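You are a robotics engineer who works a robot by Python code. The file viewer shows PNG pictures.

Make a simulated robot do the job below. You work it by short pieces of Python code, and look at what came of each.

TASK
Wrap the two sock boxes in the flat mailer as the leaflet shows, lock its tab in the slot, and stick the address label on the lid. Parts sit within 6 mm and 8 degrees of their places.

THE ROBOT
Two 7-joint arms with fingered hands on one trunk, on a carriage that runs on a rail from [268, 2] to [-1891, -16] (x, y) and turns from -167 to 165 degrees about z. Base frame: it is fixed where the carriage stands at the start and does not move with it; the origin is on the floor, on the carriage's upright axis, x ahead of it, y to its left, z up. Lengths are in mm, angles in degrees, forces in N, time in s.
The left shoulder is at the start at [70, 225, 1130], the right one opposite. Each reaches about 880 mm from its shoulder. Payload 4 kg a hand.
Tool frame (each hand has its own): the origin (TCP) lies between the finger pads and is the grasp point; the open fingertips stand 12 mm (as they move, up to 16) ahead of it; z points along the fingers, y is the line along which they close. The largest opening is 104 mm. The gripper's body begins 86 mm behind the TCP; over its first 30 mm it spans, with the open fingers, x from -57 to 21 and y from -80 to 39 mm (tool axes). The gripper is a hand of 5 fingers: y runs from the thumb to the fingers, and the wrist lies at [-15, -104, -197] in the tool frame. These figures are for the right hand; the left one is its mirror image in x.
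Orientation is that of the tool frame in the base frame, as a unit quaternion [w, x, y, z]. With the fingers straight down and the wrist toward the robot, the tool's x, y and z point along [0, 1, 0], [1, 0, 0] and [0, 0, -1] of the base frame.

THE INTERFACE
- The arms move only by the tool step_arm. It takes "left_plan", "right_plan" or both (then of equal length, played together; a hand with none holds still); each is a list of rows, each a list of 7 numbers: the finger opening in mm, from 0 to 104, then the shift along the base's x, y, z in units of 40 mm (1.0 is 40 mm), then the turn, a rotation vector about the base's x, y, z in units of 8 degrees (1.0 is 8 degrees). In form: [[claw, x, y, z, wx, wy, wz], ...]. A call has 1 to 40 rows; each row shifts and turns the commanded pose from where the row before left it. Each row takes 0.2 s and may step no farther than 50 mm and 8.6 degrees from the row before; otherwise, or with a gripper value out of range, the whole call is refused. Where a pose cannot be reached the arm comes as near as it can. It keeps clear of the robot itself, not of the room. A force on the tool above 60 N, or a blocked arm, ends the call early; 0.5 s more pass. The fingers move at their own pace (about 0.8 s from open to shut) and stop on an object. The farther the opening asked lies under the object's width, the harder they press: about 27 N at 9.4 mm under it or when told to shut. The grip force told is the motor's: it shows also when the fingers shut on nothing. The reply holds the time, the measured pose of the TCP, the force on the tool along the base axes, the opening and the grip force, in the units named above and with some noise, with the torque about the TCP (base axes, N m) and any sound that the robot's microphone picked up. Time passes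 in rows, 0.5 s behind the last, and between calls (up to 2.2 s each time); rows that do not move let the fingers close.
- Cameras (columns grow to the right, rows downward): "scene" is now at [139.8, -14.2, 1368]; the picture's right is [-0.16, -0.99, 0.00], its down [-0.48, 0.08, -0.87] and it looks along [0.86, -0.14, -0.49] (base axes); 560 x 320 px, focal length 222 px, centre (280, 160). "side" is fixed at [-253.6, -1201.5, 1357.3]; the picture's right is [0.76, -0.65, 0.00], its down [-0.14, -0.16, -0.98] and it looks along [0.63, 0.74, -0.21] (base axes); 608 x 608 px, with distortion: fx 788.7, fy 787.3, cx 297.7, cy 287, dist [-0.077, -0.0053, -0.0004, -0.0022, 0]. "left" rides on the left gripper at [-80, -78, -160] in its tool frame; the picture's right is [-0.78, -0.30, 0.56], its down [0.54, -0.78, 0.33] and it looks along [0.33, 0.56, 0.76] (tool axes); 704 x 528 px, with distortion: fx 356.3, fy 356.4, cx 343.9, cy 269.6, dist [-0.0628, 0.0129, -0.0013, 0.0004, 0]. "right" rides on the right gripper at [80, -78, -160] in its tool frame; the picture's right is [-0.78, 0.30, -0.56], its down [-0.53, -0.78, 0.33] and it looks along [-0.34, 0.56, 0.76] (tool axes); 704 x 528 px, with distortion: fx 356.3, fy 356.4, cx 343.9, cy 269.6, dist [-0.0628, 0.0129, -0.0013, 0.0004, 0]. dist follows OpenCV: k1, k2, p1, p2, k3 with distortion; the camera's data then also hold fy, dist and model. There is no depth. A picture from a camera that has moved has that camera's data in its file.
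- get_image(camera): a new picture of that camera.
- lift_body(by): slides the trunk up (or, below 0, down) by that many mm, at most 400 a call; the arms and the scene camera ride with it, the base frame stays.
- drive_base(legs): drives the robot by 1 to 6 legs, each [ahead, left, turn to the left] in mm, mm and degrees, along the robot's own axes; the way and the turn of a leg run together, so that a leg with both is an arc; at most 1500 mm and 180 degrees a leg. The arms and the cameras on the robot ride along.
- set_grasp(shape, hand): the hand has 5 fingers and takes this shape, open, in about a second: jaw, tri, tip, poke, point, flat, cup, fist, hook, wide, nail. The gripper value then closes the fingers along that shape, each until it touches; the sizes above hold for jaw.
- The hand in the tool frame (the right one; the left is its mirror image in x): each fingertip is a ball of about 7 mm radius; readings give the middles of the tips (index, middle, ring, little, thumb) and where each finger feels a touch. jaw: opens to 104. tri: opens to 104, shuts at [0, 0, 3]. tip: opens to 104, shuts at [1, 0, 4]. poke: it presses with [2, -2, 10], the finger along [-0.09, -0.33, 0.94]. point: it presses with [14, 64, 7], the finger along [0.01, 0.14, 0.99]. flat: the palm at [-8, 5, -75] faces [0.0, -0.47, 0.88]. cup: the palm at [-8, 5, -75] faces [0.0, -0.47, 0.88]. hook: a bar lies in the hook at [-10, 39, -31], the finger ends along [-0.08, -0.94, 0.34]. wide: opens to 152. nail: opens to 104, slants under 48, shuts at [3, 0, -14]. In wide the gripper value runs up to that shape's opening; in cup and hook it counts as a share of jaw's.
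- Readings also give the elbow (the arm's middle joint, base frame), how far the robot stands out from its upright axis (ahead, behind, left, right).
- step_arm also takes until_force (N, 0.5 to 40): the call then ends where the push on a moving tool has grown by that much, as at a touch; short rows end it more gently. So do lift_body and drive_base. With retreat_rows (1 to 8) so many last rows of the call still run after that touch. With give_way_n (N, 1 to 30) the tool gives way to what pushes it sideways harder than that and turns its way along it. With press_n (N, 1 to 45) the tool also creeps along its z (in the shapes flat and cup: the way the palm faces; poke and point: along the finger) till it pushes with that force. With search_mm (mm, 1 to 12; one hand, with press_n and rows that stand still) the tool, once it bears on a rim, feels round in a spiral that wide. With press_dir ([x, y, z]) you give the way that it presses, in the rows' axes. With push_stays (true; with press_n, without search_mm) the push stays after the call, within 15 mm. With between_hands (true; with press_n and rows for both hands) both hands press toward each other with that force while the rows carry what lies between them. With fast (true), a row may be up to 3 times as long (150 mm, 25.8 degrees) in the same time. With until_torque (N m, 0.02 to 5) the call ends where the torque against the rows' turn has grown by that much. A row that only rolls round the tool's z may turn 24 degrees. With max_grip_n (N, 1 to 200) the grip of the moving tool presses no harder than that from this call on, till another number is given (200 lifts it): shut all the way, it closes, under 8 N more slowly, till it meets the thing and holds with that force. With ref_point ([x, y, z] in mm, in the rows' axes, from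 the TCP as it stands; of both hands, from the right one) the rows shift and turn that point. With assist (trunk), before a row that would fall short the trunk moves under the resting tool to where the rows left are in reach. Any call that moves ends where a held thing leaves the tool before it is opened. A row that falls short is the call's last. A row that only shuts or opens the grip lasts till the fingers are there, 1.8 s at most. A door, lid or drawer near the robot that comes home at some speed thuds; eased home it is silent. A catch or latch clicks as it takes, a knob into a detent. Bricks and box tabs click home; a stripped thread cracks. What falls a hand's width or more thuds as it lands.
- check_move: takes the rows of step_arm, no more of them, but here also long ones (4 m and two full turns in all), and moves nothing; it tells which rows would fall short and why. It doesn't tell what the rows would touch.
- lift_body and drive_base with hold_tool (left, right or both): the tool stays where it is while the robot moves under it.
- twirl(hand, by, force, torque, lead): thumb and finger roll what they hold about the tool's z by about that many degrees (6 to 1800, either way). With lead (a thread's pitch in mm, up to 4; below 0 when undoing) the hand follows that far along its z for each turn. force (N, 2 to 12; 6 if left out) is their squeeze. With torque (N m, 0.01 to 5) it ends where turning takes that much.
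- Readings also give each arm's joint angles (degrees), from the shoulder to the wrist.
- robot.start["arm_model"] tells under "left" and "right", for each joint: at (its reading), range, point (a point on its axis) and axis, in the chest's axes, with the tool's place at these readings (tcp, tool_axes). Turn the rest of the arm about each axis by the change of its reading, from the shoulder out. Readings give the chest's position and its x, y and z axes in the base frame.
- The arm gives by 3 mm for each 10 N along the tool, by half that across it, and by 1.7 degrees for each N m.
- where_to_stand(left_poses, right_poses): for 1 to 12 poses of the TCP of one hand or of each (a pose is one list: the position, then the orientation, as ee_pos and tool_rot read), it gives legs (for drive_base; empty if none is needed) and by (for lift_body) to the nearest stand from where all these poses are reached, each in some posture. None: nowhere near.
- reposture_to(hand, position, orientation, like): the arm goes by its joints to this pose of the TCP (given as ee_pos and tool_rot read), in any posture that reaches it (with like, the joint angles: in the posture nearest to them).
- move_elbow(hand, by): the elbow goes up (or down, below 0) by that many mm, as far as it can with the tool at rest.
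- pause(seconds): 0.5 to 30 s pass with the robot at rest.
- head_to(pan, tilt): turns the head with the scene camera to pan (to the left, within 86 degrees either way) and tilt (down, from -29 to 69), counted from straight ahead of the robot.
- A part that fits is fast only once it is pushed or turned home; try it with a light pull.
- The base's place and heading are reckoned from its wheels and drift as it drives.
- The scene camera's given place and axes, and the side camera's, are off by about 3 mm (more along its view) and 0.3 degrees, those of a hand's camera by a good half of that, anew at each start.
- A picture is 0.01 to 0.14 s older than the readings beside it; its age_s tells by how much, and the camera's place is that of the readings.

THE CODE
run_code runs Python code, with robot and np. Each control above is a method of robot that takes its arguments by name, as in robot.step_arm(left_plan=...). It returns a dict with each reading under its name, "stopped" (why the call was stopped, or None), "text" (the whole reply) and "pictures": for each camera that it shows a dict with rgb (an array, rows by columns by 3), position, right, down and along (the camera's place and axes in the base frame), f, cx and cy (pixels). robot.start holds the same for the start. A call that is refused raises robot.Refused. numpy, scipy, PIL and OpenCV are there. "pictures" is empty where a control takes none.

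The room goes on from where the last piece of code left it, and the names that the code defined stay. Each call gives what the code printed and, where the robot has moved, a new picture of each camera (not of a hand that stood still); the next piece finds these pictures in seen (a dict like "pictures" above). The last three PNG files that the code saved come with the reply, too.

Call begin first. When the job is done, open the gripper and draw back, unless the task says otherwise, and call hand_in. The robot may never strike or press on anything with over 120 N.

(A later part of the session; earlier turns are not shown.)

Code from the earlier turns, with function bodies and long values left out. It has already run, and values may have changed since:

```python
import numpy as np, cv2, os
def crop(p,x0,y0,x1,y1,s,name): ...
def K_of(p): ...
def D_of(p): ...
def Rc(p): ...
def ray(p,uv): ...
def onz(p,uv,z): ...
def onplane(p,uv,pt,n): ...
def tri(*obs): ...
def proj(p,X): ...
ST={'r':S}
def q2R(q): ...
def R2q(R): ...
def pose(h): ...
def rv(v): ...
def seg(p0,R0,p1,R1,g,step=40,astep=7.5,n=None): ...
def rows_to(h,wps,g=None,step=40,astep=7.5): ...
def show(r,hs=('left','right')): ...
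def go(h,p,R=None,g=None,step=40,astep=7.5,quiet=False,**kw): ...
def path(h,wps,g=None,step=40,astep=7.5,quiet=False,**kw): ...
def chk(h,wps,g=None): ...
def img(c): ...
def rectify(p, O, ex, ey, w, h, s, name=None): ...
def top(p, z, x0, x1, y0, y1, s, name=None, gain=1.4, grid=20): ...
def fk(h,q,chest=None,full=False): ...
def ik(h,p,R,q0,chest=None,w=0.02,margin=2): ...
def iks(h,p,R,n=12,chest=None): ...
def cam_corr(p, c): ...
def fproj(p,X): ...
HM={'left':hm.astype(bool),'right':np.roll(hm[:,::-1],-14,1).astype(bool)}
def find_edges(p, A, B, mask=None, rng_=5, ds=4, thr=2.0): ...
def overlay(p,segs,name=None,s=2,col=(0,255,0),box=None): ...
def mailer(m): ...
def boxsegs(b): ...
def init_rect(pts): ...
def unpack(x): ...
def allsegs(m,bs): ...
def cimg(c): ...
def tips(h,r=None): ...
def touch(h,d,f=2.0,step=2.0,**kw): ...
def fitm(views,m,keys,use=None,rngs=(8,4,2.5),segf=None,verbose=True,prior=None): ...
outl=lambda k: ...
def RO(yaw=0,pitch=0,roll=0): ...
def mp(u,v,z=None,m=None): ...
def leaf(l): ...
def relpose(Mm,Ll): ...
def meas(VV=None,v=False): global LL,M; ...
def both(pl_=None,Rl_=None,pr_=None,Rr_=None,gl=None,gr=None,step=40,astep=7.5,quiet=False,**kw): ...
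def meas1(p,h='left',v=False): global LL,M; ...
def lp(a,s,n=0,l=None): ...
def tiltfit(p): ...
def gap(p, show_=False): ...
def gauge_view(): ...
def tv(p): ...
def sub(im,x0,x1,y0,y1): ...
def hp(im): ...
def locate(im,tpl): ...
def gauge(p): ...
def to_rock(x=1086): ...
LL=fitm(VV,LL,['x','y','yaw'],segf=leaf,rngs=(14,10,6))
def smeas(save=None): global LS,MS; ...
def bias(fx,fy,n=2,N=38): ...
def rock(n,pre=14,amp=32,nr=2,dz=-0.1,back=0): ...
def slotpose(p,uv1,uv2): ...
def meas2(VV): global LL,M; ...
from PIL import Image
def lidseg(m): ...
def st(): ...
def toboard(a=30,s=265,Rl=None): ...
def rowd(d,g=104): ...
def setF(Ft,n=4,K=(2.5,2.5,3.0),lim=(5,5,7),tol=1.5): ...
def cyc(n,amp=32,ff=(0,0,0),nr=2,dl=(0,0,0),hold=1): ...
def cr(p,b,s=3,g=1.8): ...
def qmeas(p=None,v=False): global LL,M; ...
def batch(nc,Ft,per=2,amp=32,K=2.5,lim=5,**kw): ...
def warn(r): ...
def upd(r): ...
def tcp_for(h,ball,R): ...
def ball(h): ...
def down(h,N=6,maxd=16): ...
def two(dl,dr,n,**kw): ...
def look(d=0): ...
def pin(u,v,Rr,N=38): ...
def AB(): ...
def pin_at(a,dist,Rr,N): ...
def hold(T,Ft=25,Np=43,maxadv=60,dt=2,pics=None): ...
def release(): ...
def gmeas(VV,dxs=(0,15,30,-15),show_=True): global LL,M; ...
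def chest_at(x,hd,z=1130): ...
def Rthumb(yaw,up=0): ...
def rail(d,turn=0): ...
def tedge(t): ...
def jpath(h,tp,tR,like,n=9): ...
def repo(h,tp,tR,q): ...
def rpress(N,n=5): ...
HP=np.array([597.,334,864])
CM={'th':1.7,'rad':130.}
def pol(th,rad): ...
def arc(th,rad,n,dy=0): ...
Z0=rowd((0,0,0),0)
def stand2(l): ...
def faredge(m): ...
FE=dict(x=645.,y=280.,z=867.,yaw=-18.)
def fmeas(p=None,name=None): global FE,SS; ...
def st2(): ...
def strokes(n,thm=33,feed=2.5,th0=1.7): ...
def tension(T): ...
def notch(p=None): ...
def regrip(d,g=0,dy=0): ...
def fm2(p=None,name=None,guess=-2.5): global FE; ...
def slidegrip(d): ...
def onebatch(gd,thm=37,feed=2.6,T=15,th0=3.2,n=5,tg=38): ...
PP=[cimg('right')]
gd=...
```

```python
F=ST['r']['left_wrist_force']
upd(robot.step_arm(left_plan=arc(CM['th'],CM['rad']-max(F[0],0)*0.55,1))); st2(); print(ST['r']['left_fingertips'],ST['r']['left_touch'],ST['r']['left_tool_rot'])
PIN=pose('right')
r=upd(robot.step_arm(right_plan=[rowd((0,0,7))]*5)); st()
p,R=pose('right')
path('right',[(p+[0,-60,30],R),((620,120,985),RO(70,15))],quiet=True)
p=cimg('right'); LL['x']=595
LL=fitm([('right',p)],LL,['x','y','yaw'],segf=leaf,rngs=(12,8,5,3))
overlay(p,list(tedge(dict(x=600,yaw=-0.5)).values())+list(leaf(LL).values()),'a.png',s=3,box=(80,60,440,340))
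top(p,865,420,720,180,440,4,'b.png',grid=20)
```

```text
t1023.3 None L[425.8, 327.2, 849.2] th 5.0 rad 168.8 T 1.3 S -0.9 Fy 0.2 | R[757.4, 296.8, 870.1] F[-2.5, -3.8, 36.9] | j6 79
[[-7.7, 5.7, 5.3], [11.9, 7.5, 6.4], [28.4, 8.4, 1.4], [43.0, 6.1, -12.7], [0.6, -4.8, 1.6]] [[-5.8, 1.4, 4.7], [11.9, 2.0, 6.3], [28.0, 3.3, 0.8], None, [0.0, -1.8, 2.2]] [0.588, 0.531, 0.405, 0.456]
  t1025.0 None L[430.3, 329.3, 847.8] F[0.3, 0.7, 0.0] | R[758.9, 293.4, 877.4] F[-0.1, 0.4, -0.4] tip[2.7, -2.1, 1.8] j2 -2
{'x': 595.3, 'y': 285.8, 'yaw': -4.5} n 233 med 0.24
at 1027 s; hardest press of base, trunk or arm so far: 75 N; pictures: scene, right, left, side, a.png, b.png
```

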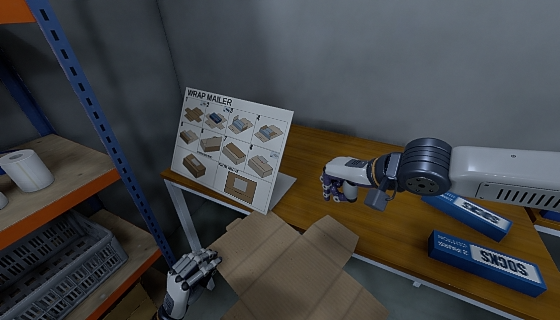

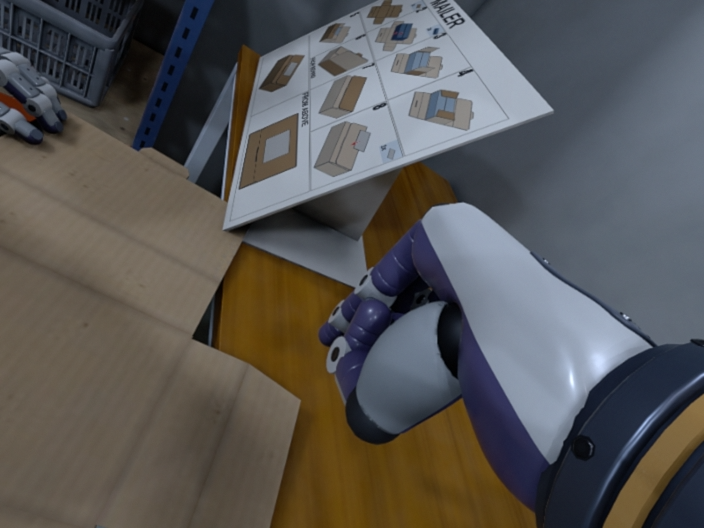

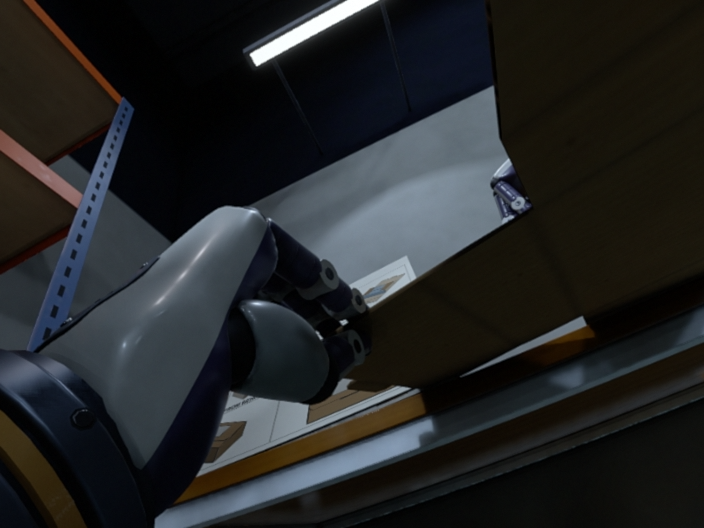

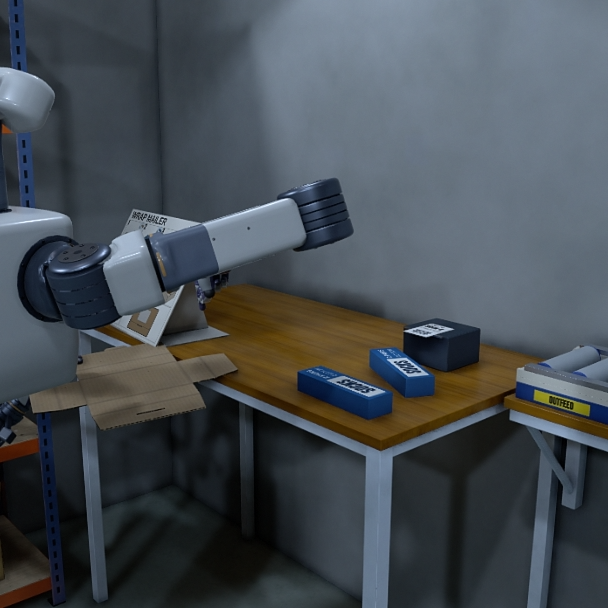

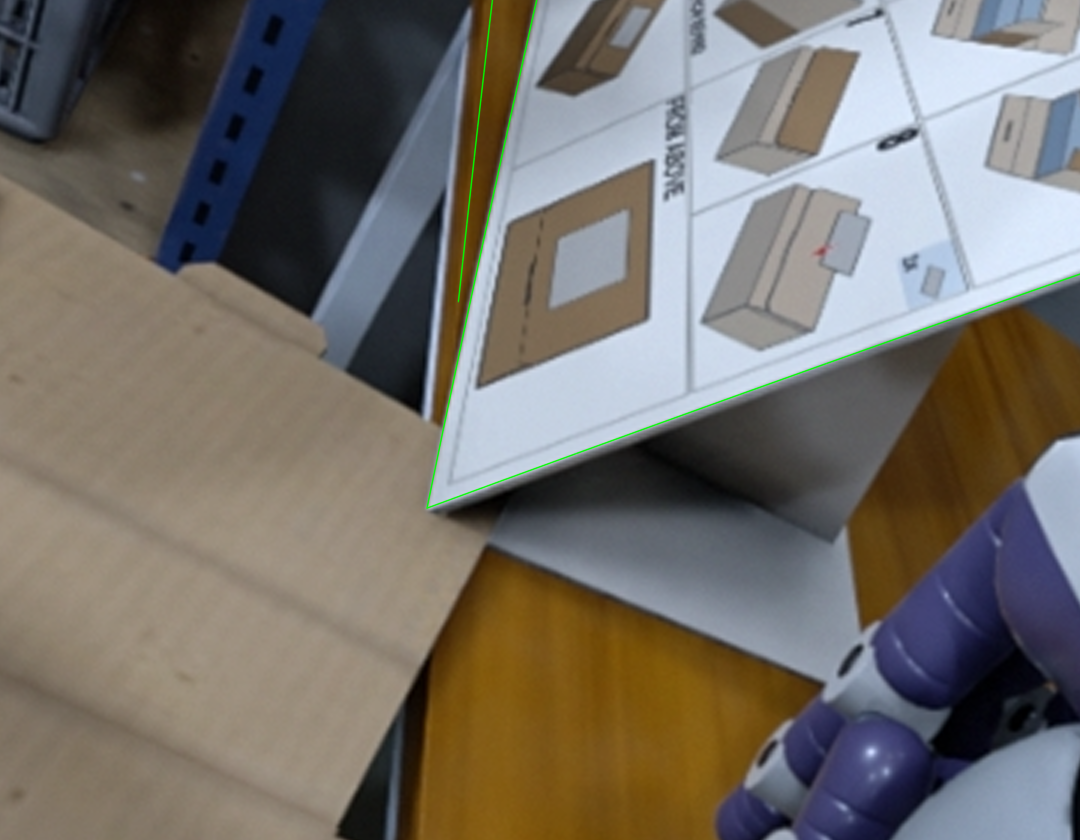

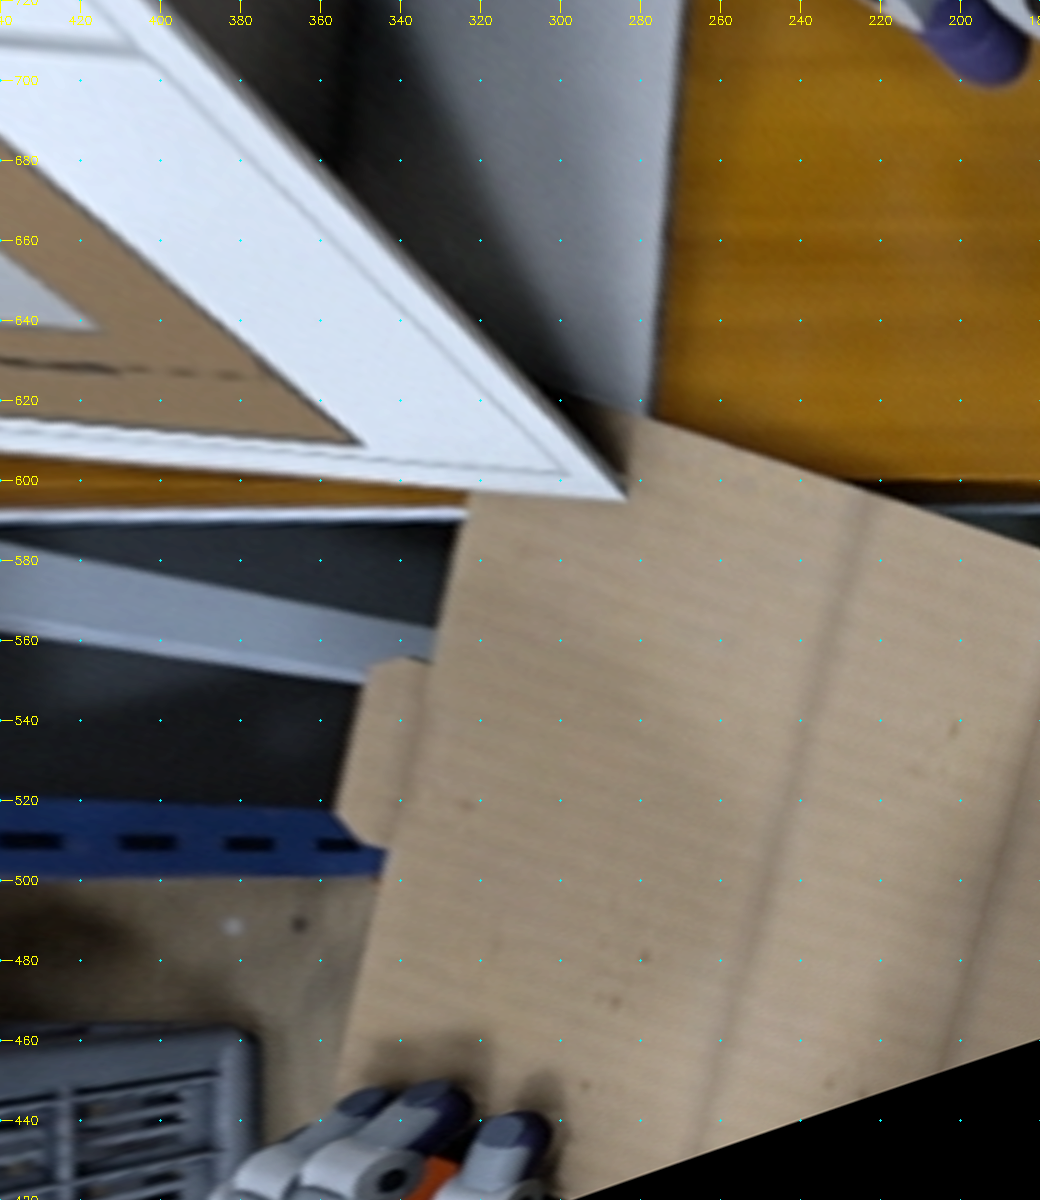

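```python
print(ST['r']['right_joint angles'],ST['r']['right_elbow'])
r=upd(robot.step_arm(left_plan=[rowd((-4,0,0),0)]*2)); st2()
p=cimg('right'); LL['x']-=8; LL=fitm([('right',p)],LL,['x','y','yaw'],segf=leaf,rngs=(8,5,3))
HP[0]=LL['x']+3; HP[1]=326
Rr=RO(82,22)
P=lp(26,0,0)+rv([0,0,LL['yaw']])@np.array([163,0,0]); P[2]=870.5; tgt=tcp_for('right',P,Rr); print(tgt)
wps=[(tgt+[-10,-110,80],Rr),(tgt+[0,-40,35],Rr),(tgt+[0,0,12],Rr)]
c=chk('right',wps)
if 'short' not in c['text']:
    r=path('right',wps,step=25); print(r['right_joint angles'],r['right_elbow'])
    r=upd(robot.step_arm(right_plan=[rowd((0,0,-5))]*5)); rpress(40); st()
```

```text
[109.1, 36.2, -110.9, 111.2, 78.6, -26.3, 28.1] [520.9, -332.0, 1221.7]
  t1030.1 None L[418.2, 328.0, 849.7] th 4.7 rad 176.4 T 0.0 S -0.7 Fy 0.0 | R[619.2, 122.1, 985.0] F[0.2, 0.3, 0.1] | j6 80
{'x': 583.4, 'y': 281.4, 'yaw': -5.9} n 224 med 0.14
[750.1 288.9 873.6]
every row is in reach
right fingertips at the last pose, as now bent (base frame): [[749.0, 290.0, 882.0], [756.0, 268.0, 928.0], [771.0, 259.0, 933.0], [783.0, 253.0, 938.0], [742.0, 271.0, 922.0]]
t=1033.6 stopped=None
  right p=[749.4, 288.3, 885.7] q=[0.016, 0.07, 0.979, 0.19] F=[-0.2, -0.2, 0.4] T=[0.01, -0.04, 0.01] gap=0.0 gf=0.1
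  left_touch: [[-7.9, 4.3, 6.3], [13.3, 3.7, 6.9], [27.1, 5.6, 0.7], None, [-1.8, 1.4, 0.3]]
[77.1, 2.2, -84.1, 45.4, 118.3, -36.1, -50.2] [540.5, -132.7, 1065.9]
  t1038.7 None L[418.3, 325.1, 851.3] F[4.9, -1.2, -3.8] | R[748.6, 292.2, 873.0] F[2.4, 0.7, 38.2] tip[2.5, -2.3, 2.3] j2 1
at 1039 s; hardest press of base, trunk or arm so far: 75 N; pictures: scene, right, left, side
```

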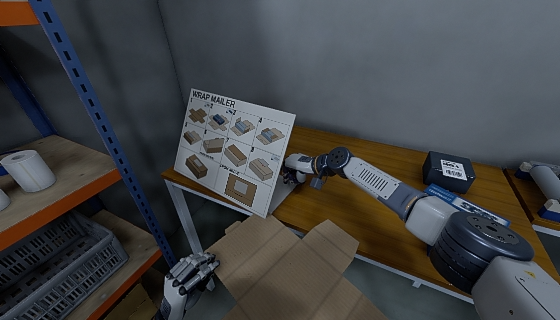

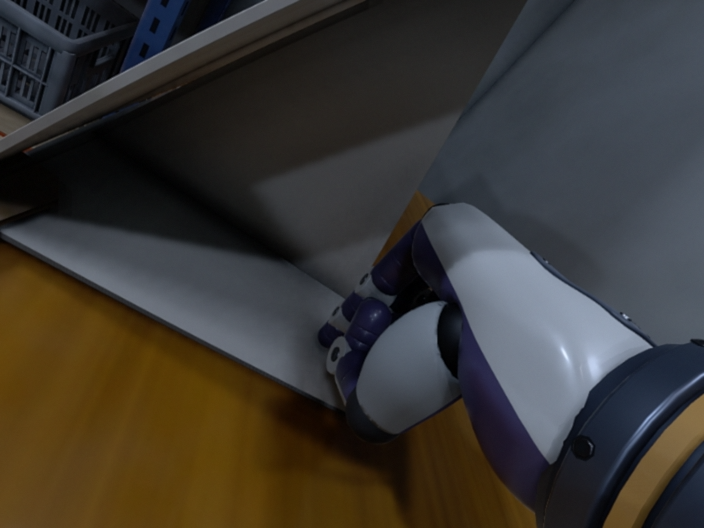

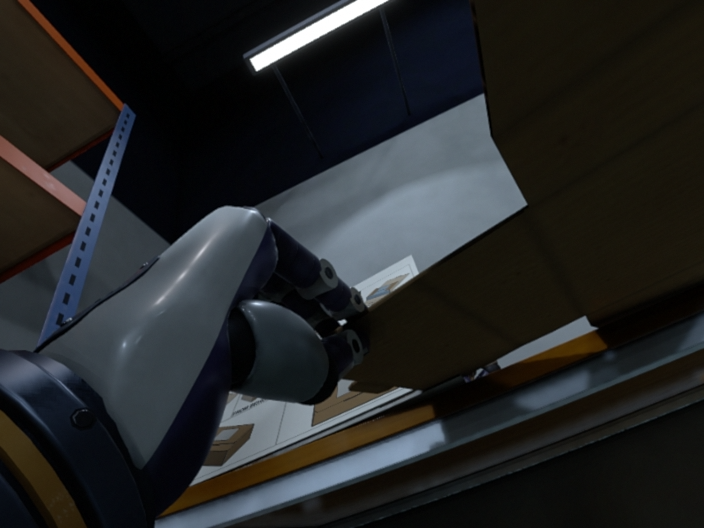

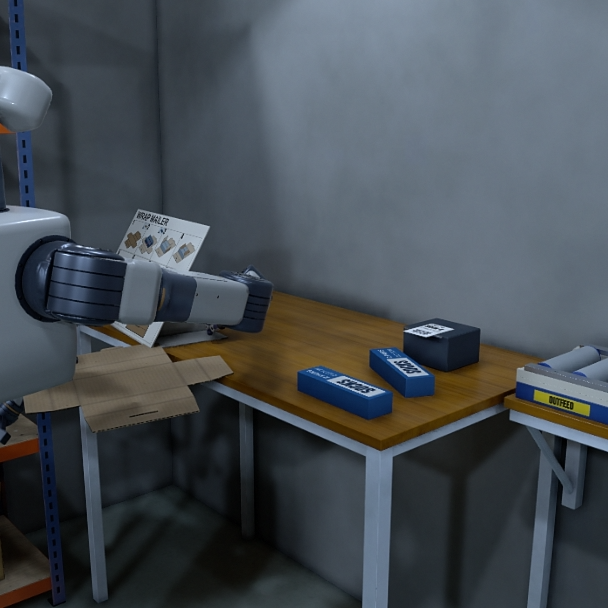

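```python
upd(robot.step_arm(left_plan=[rowd((2.5,0,-0.5),0)]))
def regrip(d,dz=0,dy=0):
    upd(robot.step_arm(left_plan=[rowd((0,0,0),14)]))
    n=int(np.ceil(abs(d)/15))
    upd(robot.step_arm(left_plan=[rowd((d/n,dy/n,dz/n),14)]*n+[rowd((0,0,0),14)]+[rowd((0,0,0),0)]*2))
    r=upd(robot.step_arm(left_plan=[Z0]))
    a=st2(); CM['th']=a[0]; CM['rad']=a[1]; print('   regripped',notch(),r['left_touch'])
def strokes(n,dth=36,feed=2.6):
    rows=[]; th0=CM['th']
    for i in range(n):
        rows+=arc(th0+dth,CM['rad']-1.5,3)+arc(th0+dth,CM['rad']+2,1)+arc(th0,CM['rad']+feed-0.5,3)+[Z0]
    r=upd(robot.step_arm(left_plan=rows)); return st2()
regrip(18,dz=3)
PP=[cimg('right')]; PLL=[cimg('left')]
tension(15); strokes(5); print(notch()); PP.append(cimg('right')); PLL.append(cimg('left'))
Image.fromarray(np.hstack([cr(P,(0,110,120,270),s=4,g=3) for P in PP])).save('a.png')
Image.fromarray(np.hstack([cr(P,(330,300,620,420),s=2,g=3) for P in PLL])).save('b.png')
```

```text
t1044.8 None L[436.9, 327.6, 852.1] th 4.5 rad 150.0 T -1.6 S 0.5 Fy -0.2 | R[751.5, 290.3, 870.8] F[5.4, 1.5, 37.2] | j6 78
   regripped (536, 188) [[-6.6, -1.5, 2.4], [13.3, -1.3, 2.1], [27.9, -2.2, 0.2], [42.1, -1.9, -10.0], [0.1, -5.3, 3.1]]
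  t1046.7 None L[431.3, 326.8, 851.5] th 4.6 rad 155.6 T 11.7 S -0.9 Fy -0.4 | R[745.9, 293.7, 871.3] F[-4.1, 2.1, 38.4] | j6 78
  t1055.2 None L[420.2, 326.3, 849.1] th 5.1 rad 166.9 T 10.9 S -0.3 Fy -1.4 | R[748.0, 292.2, 871.8] F[-3.1, 0.0, 39.1] | j6 79
(528, 208)
at 1055 s; hardest press of base, trunk or arm so far: 75 N; pictures: scene, left, side, a.png, b.png
```

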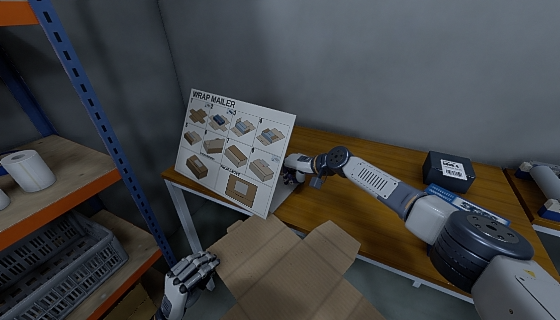

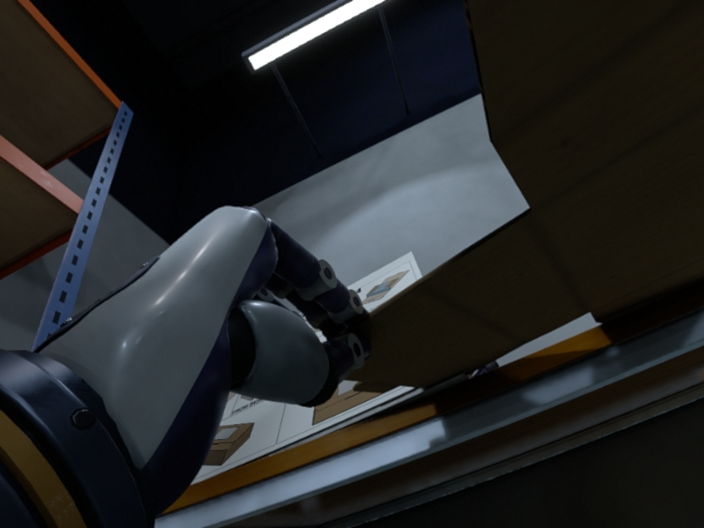

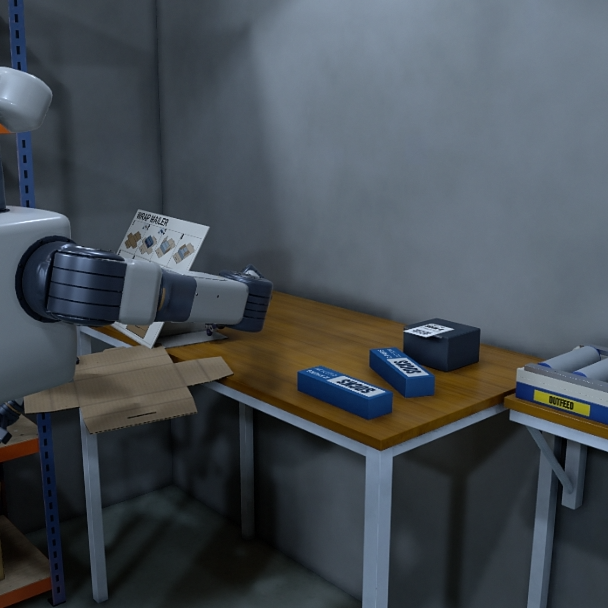

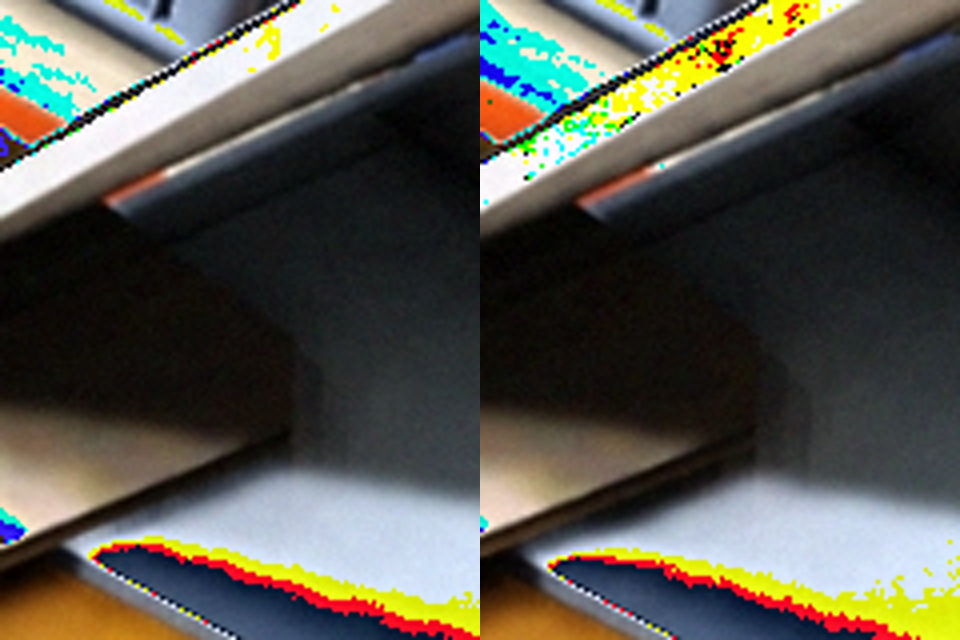

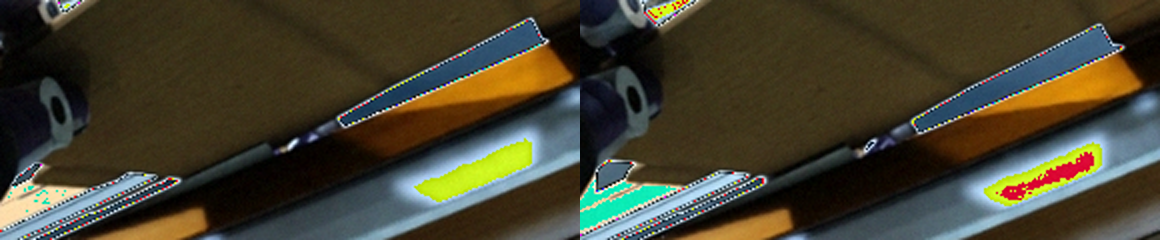

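```python
def slack():
    F=ST['r']['left_wrist_force']
    upd(robot.step_arm(left_plan=arc(CM['th'],CM['rad']-max(F[0],0)*0.55,1)))
def okk(a):
    r=ST['r']; return (not r['stopped']) and 4<a[2]<21 and abs(r['right_ee_pos'][0]-748)<8 and r['right_wrist_force'][2]>28 and r['left_finger_force']>20
for i in range(2):
    slack(); regrip(float(np.clip((notch()[1]-182)/1.5,0,20)),dz=2.5)
    tension(14)
    if ST['r']['right_wrist_force'][2]<37: rpress(41,2)
    a=strokes(5); print(notch()); PP.append(cimg('right'))
    if not okk(a): break
Image.fromarray(np.hstack([cr(P,(0,110,100,270),s=4,g=2.5) for P in PP])).save('a.png')
```

```text
t1062.5 None L[436.7, 327.1, 852.9] th 4.2 rad 150.2 T 0.7 S 0.2 Fy 1.3 | R[747.1, 291.3, 872.3] F[-1.4, -1.3, 36.3] | j6 77
   regripped (536, 185) [[-6.6, 0.6, 4.3], [10.0, -0.6, 3.0], [26.6, -0.2, 1.0], [39.8, 0.6, -9.3], [-0.7, -3.4, 3.2]]
  t1063.2 None L[435.8, 327.0, 853.4] th 4.0 rad 151.0 T 13.8 S -0.2 Fy -0.3 | R[747.1, 291.7, 872.3] F[-5.3, -2.0, 39.9] | j6 77
  t1071.8 None L[422.9, 327.4, 851.0] th 4.5 rad 164.1 T 13.2 S -1.5 Fy -1.0 | R[747.7, 293.4, 872.6] F[-2.0, 2.6, 39.4] | j6 77
(531, 205)
  t1076.3 None L[436.9, 326.8, 856.3] th 2.9 rad 149.7 T 1.1 S 0.1 Fy 0.9 | R[747.1, 293.0, 872.4] F[0.8, 1.7, 36.7] | j6 76
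   regripped (541, 187) [[-7.7, -2.1, 3.8], [11.1, -2.3, 2.6], [27.0, -2.4, 1.2], [39.0, -1.0, -9.2], [-0.2, -4.1, 2.6]]
  t1077.0 None L[436.4, 326.6, 855.7] th 3.2 rad 150.3 T 13.9 S -0.8 Fy 1.5 | R[748.9, 292.4, 871.1] F[-2.7, 2.7, 38.0] | j6 76
  t1085.6 None L[420.5, 326.4, 854.6] th 3.2 rad 166.2 T 13.5 S -0.7 Fy -1.3 | R[748.4, 291.8, 872.2] F[-3.2, -2.0, 40.1] | j6 77
(533, 205)
at 1086 s; hardest press of base, trunk or arm so far: 75 N; pictures: scene, left, side, a.png
```

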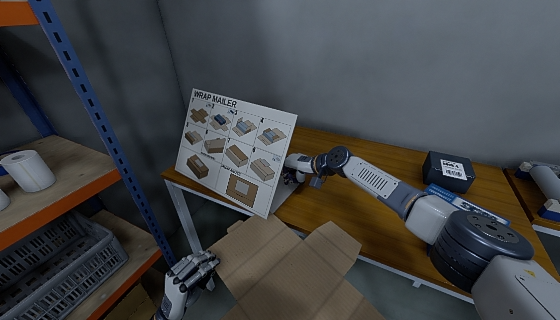

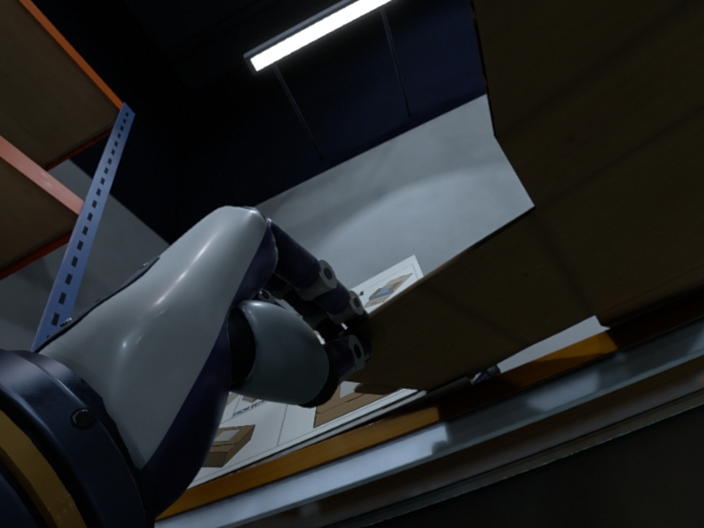

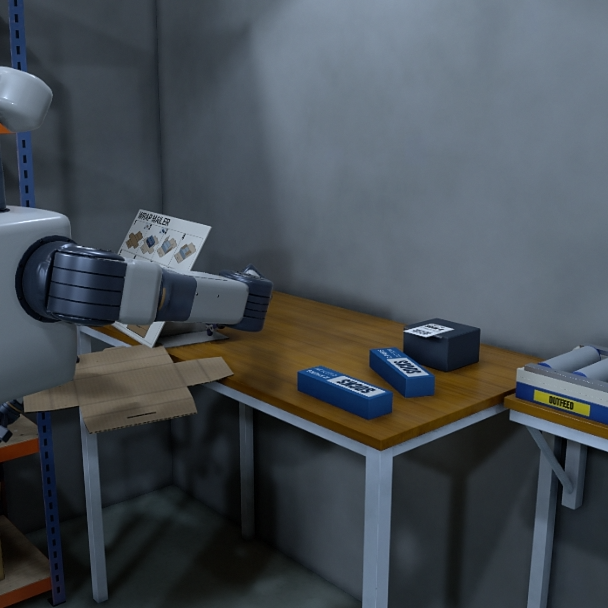

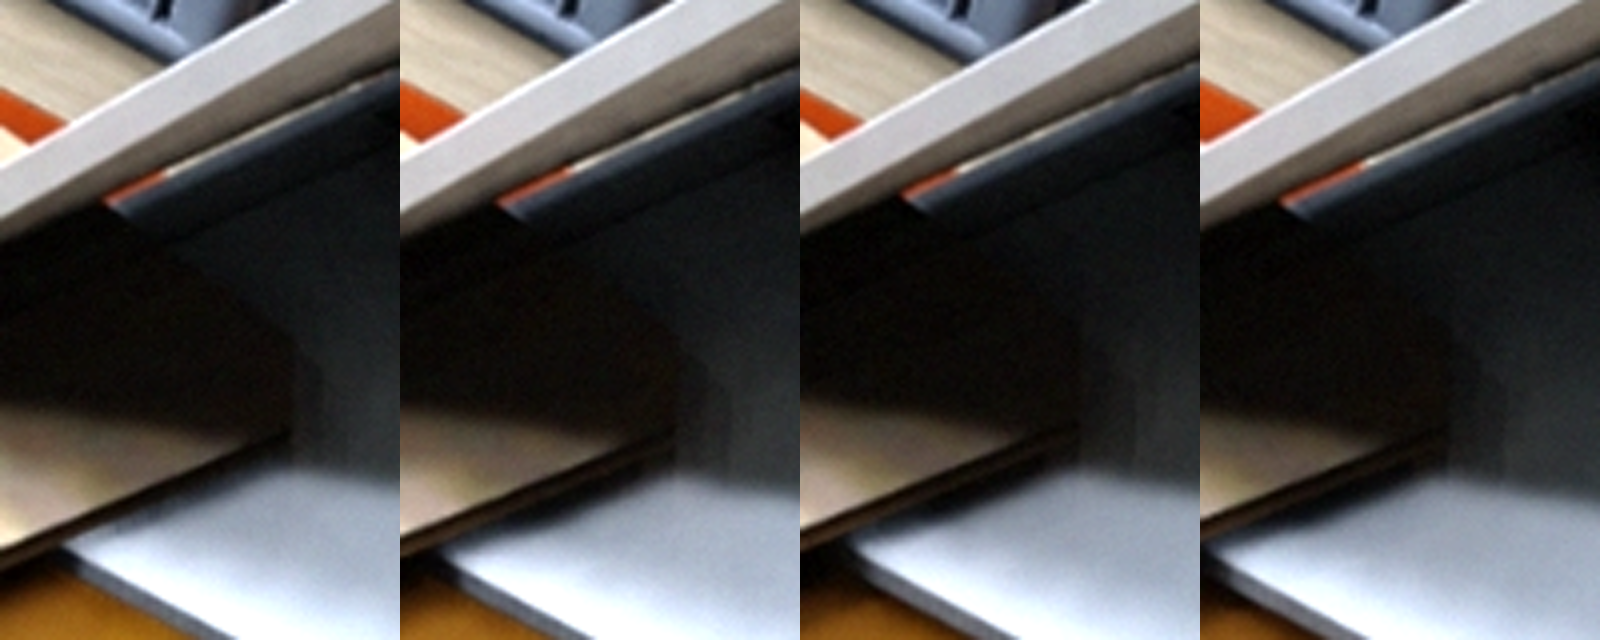

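```python
def st3():
    r=ST['r']; p=np.array(r['left_ee_pos']); d=p-HP; th=np.degrees(np.arctan2(-d[2],-d[0])); rad=np.hypot(d[0],d[2]); F=np.array(r['left_mean force'],float)
    e=np.array([d[0],0,d[2]])/rad; n=np.array([-e[2],0,e[0]]); n=n*np.sign(n[2])
    print('  t%.1f th %.1f rad %.1f meanT %.1f S %.1f Fy %.1f | R%s F%s | j6 %.0f thumb %s'%(r['time_s'],th,rad,-F@e,F@n,F[1],r['right_ee_pos'],r['right_mean force'],r['left_joint angles'][5],r['left_fingertips'][4]))
slack(); regrip(float(np.clip((notch()[1]-182)/1.5,0,20)),dz=1); tension(14)
th0=CM['th']; PQ=[]
for d in (6,18,36,24,12,4,0):
    r=upd(robot.step_arm(left_plan=arc(th0+d,CM['rad']+0.7,3)+[Z0]*3)); st3()
    if d in (18,36): PQ.append(cimg('right')); SA=img('side')
PQ.append(cimg('right'))
Image.fromarray(np.hstack([cr(P,(0,60,130,270),s=4,g=2.5) for P in PQ])).save('a.png'); Image.fromarray(SA['rgb'][180:520,0:340]).resize((680,680)).save('b.png')
```

```text
t1092.1 None L[436.5, 327.3, 855.0] th 3.4 rad 150.2 T 1.6 S -0.6 Fy 0.5 | R[749.9, 289.0, 871.1] F[-1.7, -3.8, 35.2] | j6 75
   regripped (530, 197) [[-5.0, -2.2, 2.6], [11.1, -1.5, 2.0], [27.3, -1.8, 1.7], [40.1, -1.2, -10.0], [-0.8, -4.9, 0.9]]
  t1093.5 None L[436.3, 329.0, 853.9] th 3.8 rad 150.5 T 14.5 S -0.6 Fy -1.3 | R[749.9, 291.9, 872.0] F[-0.2, 1.0, 37.4] | j6 75
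  t1094.9 th 7.2 rad 151.7 meanT 10.9 S 7.0 Fy 1.7 | R[749.5, 291.6, 871.8] F[0.95, 1.33, 35.92] | j6 79 thumb [0.0, -7.8, 2.6]
  t1096.6 th 18.8 rad 154.9 meanT 6.6 S 14.5 Fy -0.4 | R[743.3, 294.8, 871.8] F[1.32, 3.32, 34.83] | j6 87 thumb [-1.3, -5.0, 0.9]
  t1098.4 th 35.4 rad 154.7 meanT 3.9 S 24.8 Fy 1.3 | R[745.7, 289.6, 870.3] F[-2.61, -1.79, 32.4] | j6 102 thumb [-0.8, -1.6, 0.3]
  t1100.3 th 24.5 rad 154.5 meanT 10.0 S 14.8 Fy 0.6 | R[747.3, 290.7, 871.5] F[-3.93, -4.61, 34.44] | j6 92 thumb [-0.9, 0.2, 0.6]
  t1102.2 th 13.5 rad 155.0 meanT 12.5 S 8.7 Fy -0.7 | R[747.8, 290.4, 871.9] F[-4.36, -2.63, 35.04] | j6 84 thumb [-0.9, -0.8, -0.4]
  t1103.9 th 6.2 rad 158.0 meanT 11.2 S 0.0 Fy -0.6 | R[746.1, 291.0, 871.3] F[-6.45, -4.89, 36.36] | j6 79 thumb [-1.0, -3.9, 1.4]
  t1105.5 th 3.0 rad 158.3 meanT 10.4 S -0.5 Fy -2.0 | R[746.2, 291.5, 870.9] F[-6.83, -3.95, 36.7] | j6 76 thumb [-1.2, -5.1, 0.8]
at 1106 s; hardest press of base, trunk or arm so far: 75 N; pictures: scene, left, side, a.png, b.png
```

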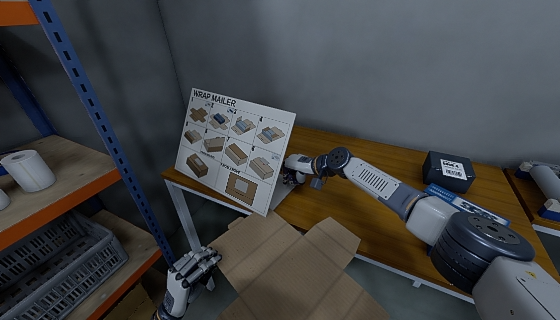

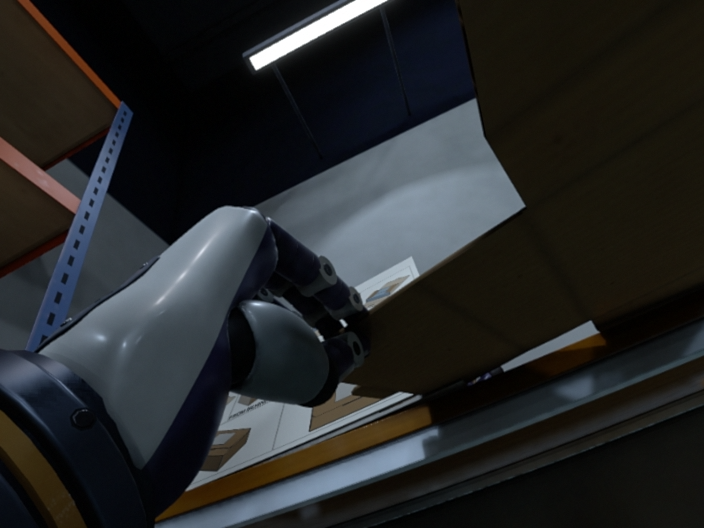

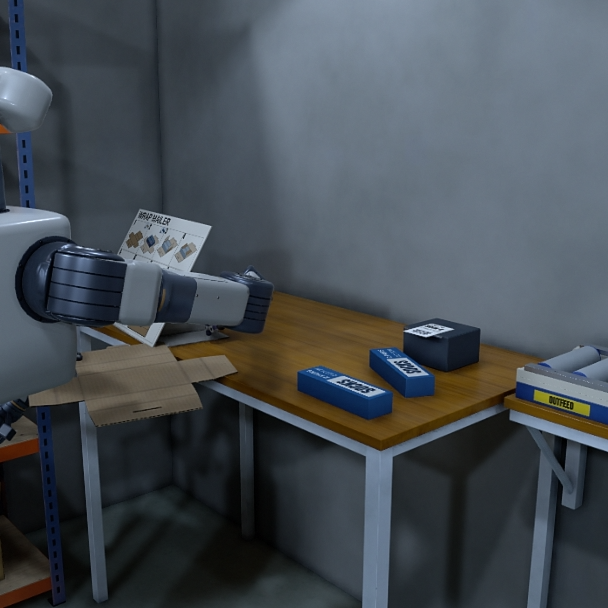

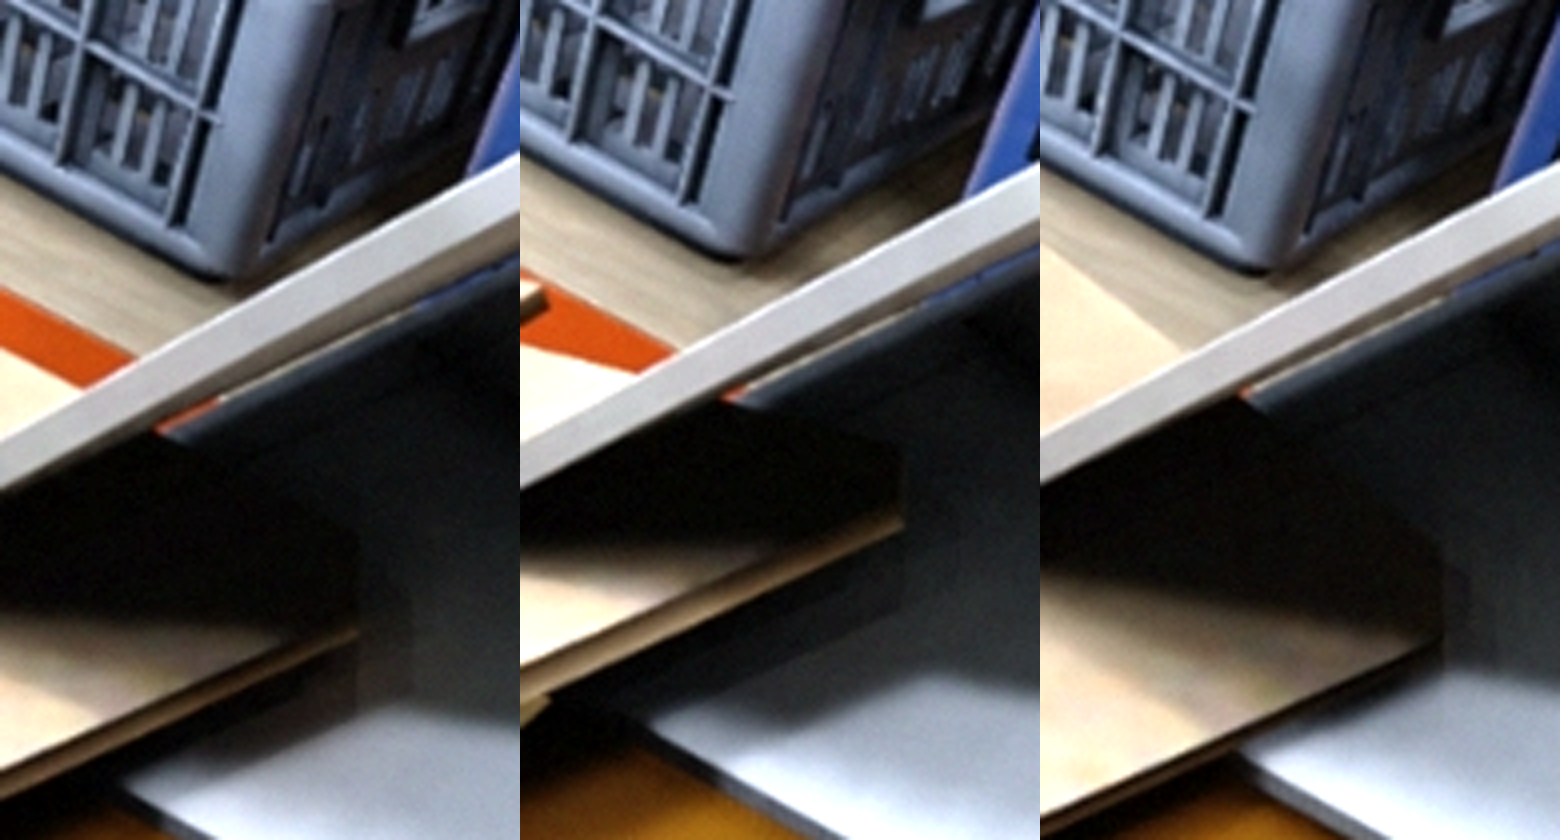

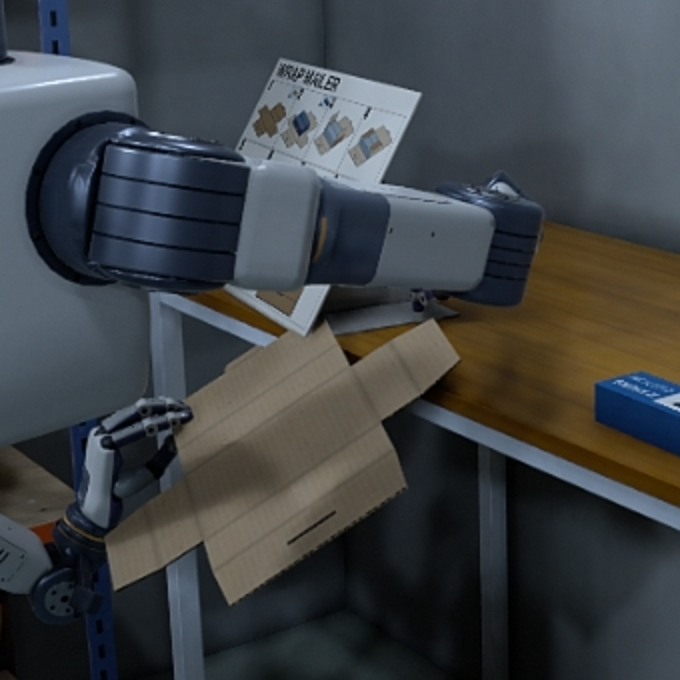

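```python
def sidelook(name='b.png'):
    global LL
    r=upd(robot.step_arm(right_plan=[rowd((0,0,9))]*4))
    p,R=pose('right')
    path('right',[(p+[0,-60,30],R),((600,120,985),RO(72,15))],quiet=True)
    p=cimg('right'); best=None
    for dy,dyaw in ((0,0),(-10,3),(10,-3)):
        Lc=fitm([('right',p)],{**LL,'y':LL['y']+dy,'yaw':LL['yaw']+dyaw},['x','y','yaw'],segf=leaf,rngs=(12,8,5,3),verbose=False)
        sc=sum(len(find_edges(p,A,B,HM.get('right'),2.0,ds=5)[0]) for A,B in leaf(Lc).values())
        if best is None or sc>best[0]: best=(sc,Lc)
    LL=best[1]; print({k:round(LL[k],1) for k in('x','y','yaw')},best[0])
    top(p,866,500,660,180,400,5,name,grid=10); return p
slack(); st2()
PS=sidelook()
```

```text
t1106.2 None L[428.6, 326.5, 855.7] th 3.0 rad 158.1 T 0.1 S 0.1 Fy -0.6 | R[746.3, 291.2, 871.0] F[-4.1, -4.4, 34.3] | j6 76
{'x': 590.8, 'y': 283.4, 'yaw': -7.8} 274
at 1110 s; hardest press of base, trunk or arm so far: 75 N; pictures: scene, right, left, side, b.png
```

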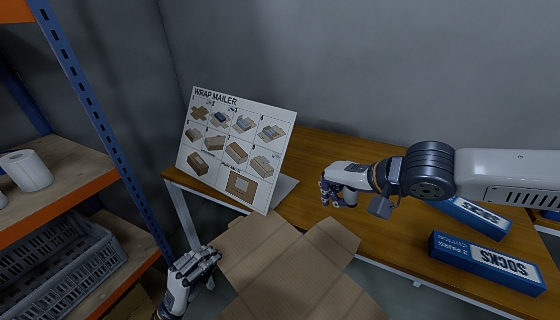

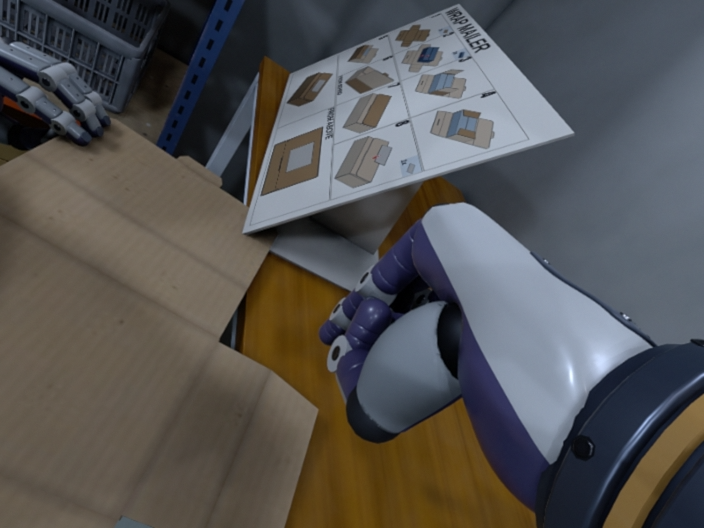

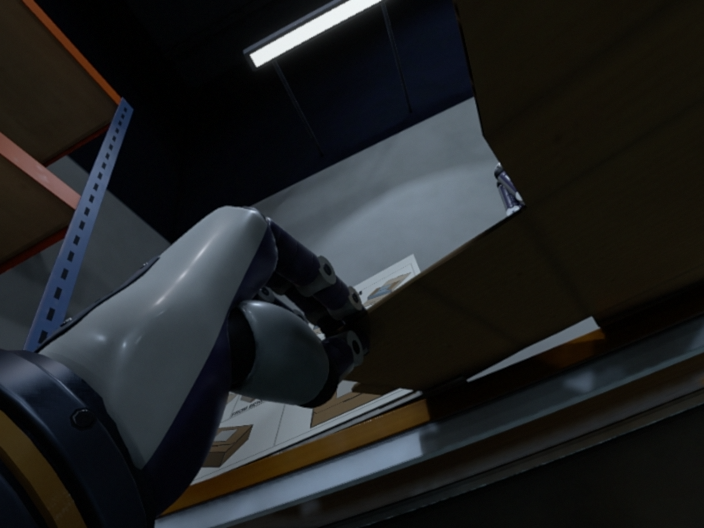

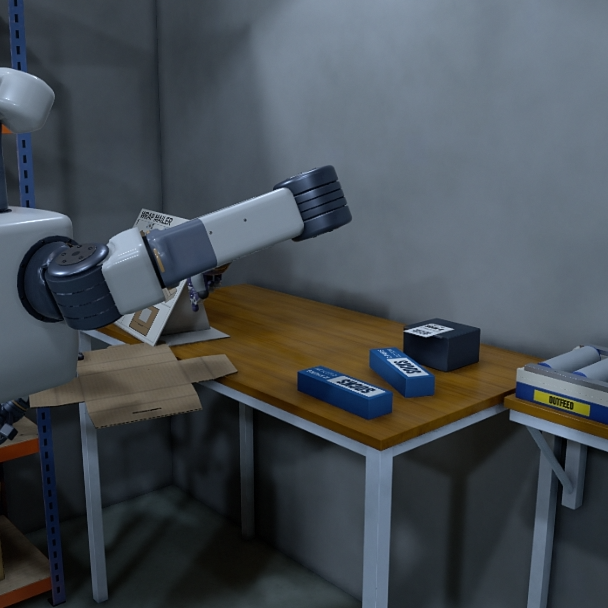

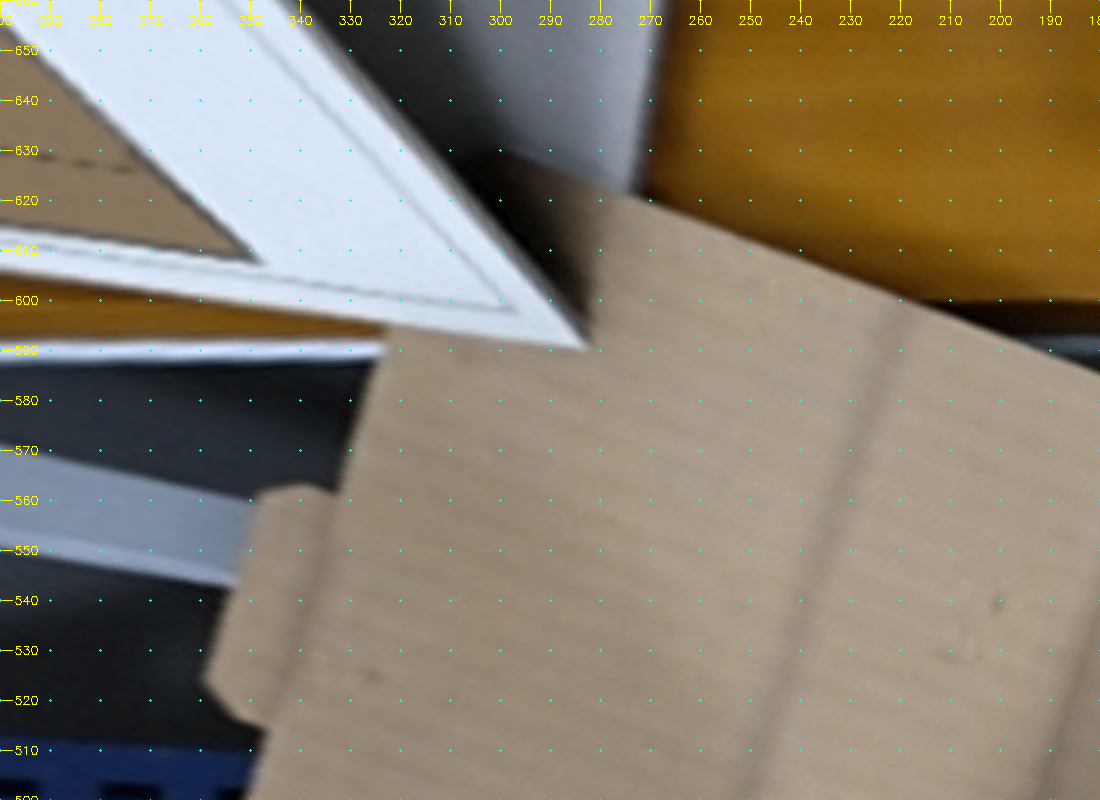

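```python
r=upd(robot.step_arm(left_plan=[rowd((-3,0,0),0)])); LL['x']-=3
HP[0]=LL['x']+5; HP[1]=324
def repin(a=40):
    Rr=RO(78,22)
    P=lp(a,0,0)+rv([0,0,LL['yaw']])@np.array([163,0,0]); P[2]=870.5; tgt=tcp_for('right',P,Rr)
    wps=[(tgt+[-10,-110,80],Rr),(tgt+[0,-40,35],Rr),(tgt+[0,0,6],Rr)]
    r=path('right',wps,step=35,quiet=True)
    r=upd(robot.step_arm(right_plan=[rowd((0,0,-6))]*5)); rpress(41,3); st(); return pose('right')[0]
PINP=repin()
slack(); n_=notch(); print(n_); regrip(float(np.clip((n_[1]-180)/1.5,0,20)),dz=1)
def strokes(n,dth=30,feed=2.6):
    rows=[]; th0=CM['th']
    for i in range(n):
        rows+=arc(th0+dth,CM['rad']-1.0,3)+arc(th0+dth,CM['rad']+2,1)+arc(th0,CM['rad']+feed-1.0,3)+[Z0]
    r=upd(robot.step_arm(left_plan=rows)); return r
r=upd(robot.step_arm(left_plan=arc(CM['th'],CM['rad']+6,1)+arc(16,CM['rad']+1,2)+[Z0]*3)); st3(); N1=notch(); print(N1,CM)
PP=[cimg('right')]
strokes(5); r=upd(robot.step_arm(left_plan=[Z0]*2)); st3(); print(notch(),CM); PP.append(cimg('right'))
Image.fromarray(np.hstack([cr(P,(0,90,150,300),s=4,g=2.5) for P in PP])).save('a.png')
```

```text
t1116.6 None L[426.2, 325.2, 857.8] F[7.9, 2.3, -3.5] | R[756.6, 298.2, 871.1] F[-2.9, -8.2, 39.7] tip[1.5, 0.9, 2.9] j2 0
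(522, 204)
  t1123.5 None L[447.3, 327.2, 856.4] th 3.0 rad 145.7 T 2.7 S -0.2 Fy 0.9 | R[756.0, 299.3, 870.6] F[-2.8, -6.3, 36.7] | j6 74
   regripped (537, 171) [[-4.8, -1.2, 2.7], [10.7, -1.2, 3.4], [27.2, -0.9, -0.6], [39.2, -0.5, -13.3], [-0.4, -4.1, 3.3]]
  t1125.1 th 13.8 rad 147.3 meanT 9.6 S 12.6 Fy 0.3 | R[755.5, 298.1, 870.3] F[-2.62, -5.89, 35.59] | j6 82 thumb [-1.6, -4.4, 2.4]
(535, 173) {'th': 16, 'rad': np.float64(152.70304852149002)}
  t1134.3 th 14.2 rad 157.6 meanT 17.4 S 9.7 Fy -0.9 | R[755.2, 299.4, 870.1] F[-1.4, -2.49, 35.1] | j6 83 thumb [0.6, 1.7, -1.6]
(528, 183) {'th': 16, 'rad': np.float64(165.70304852149)}
at 1135 s; hardest press of base, trunk or arm so far: 75 N; pictures: scene, right, left, side, a.png
```

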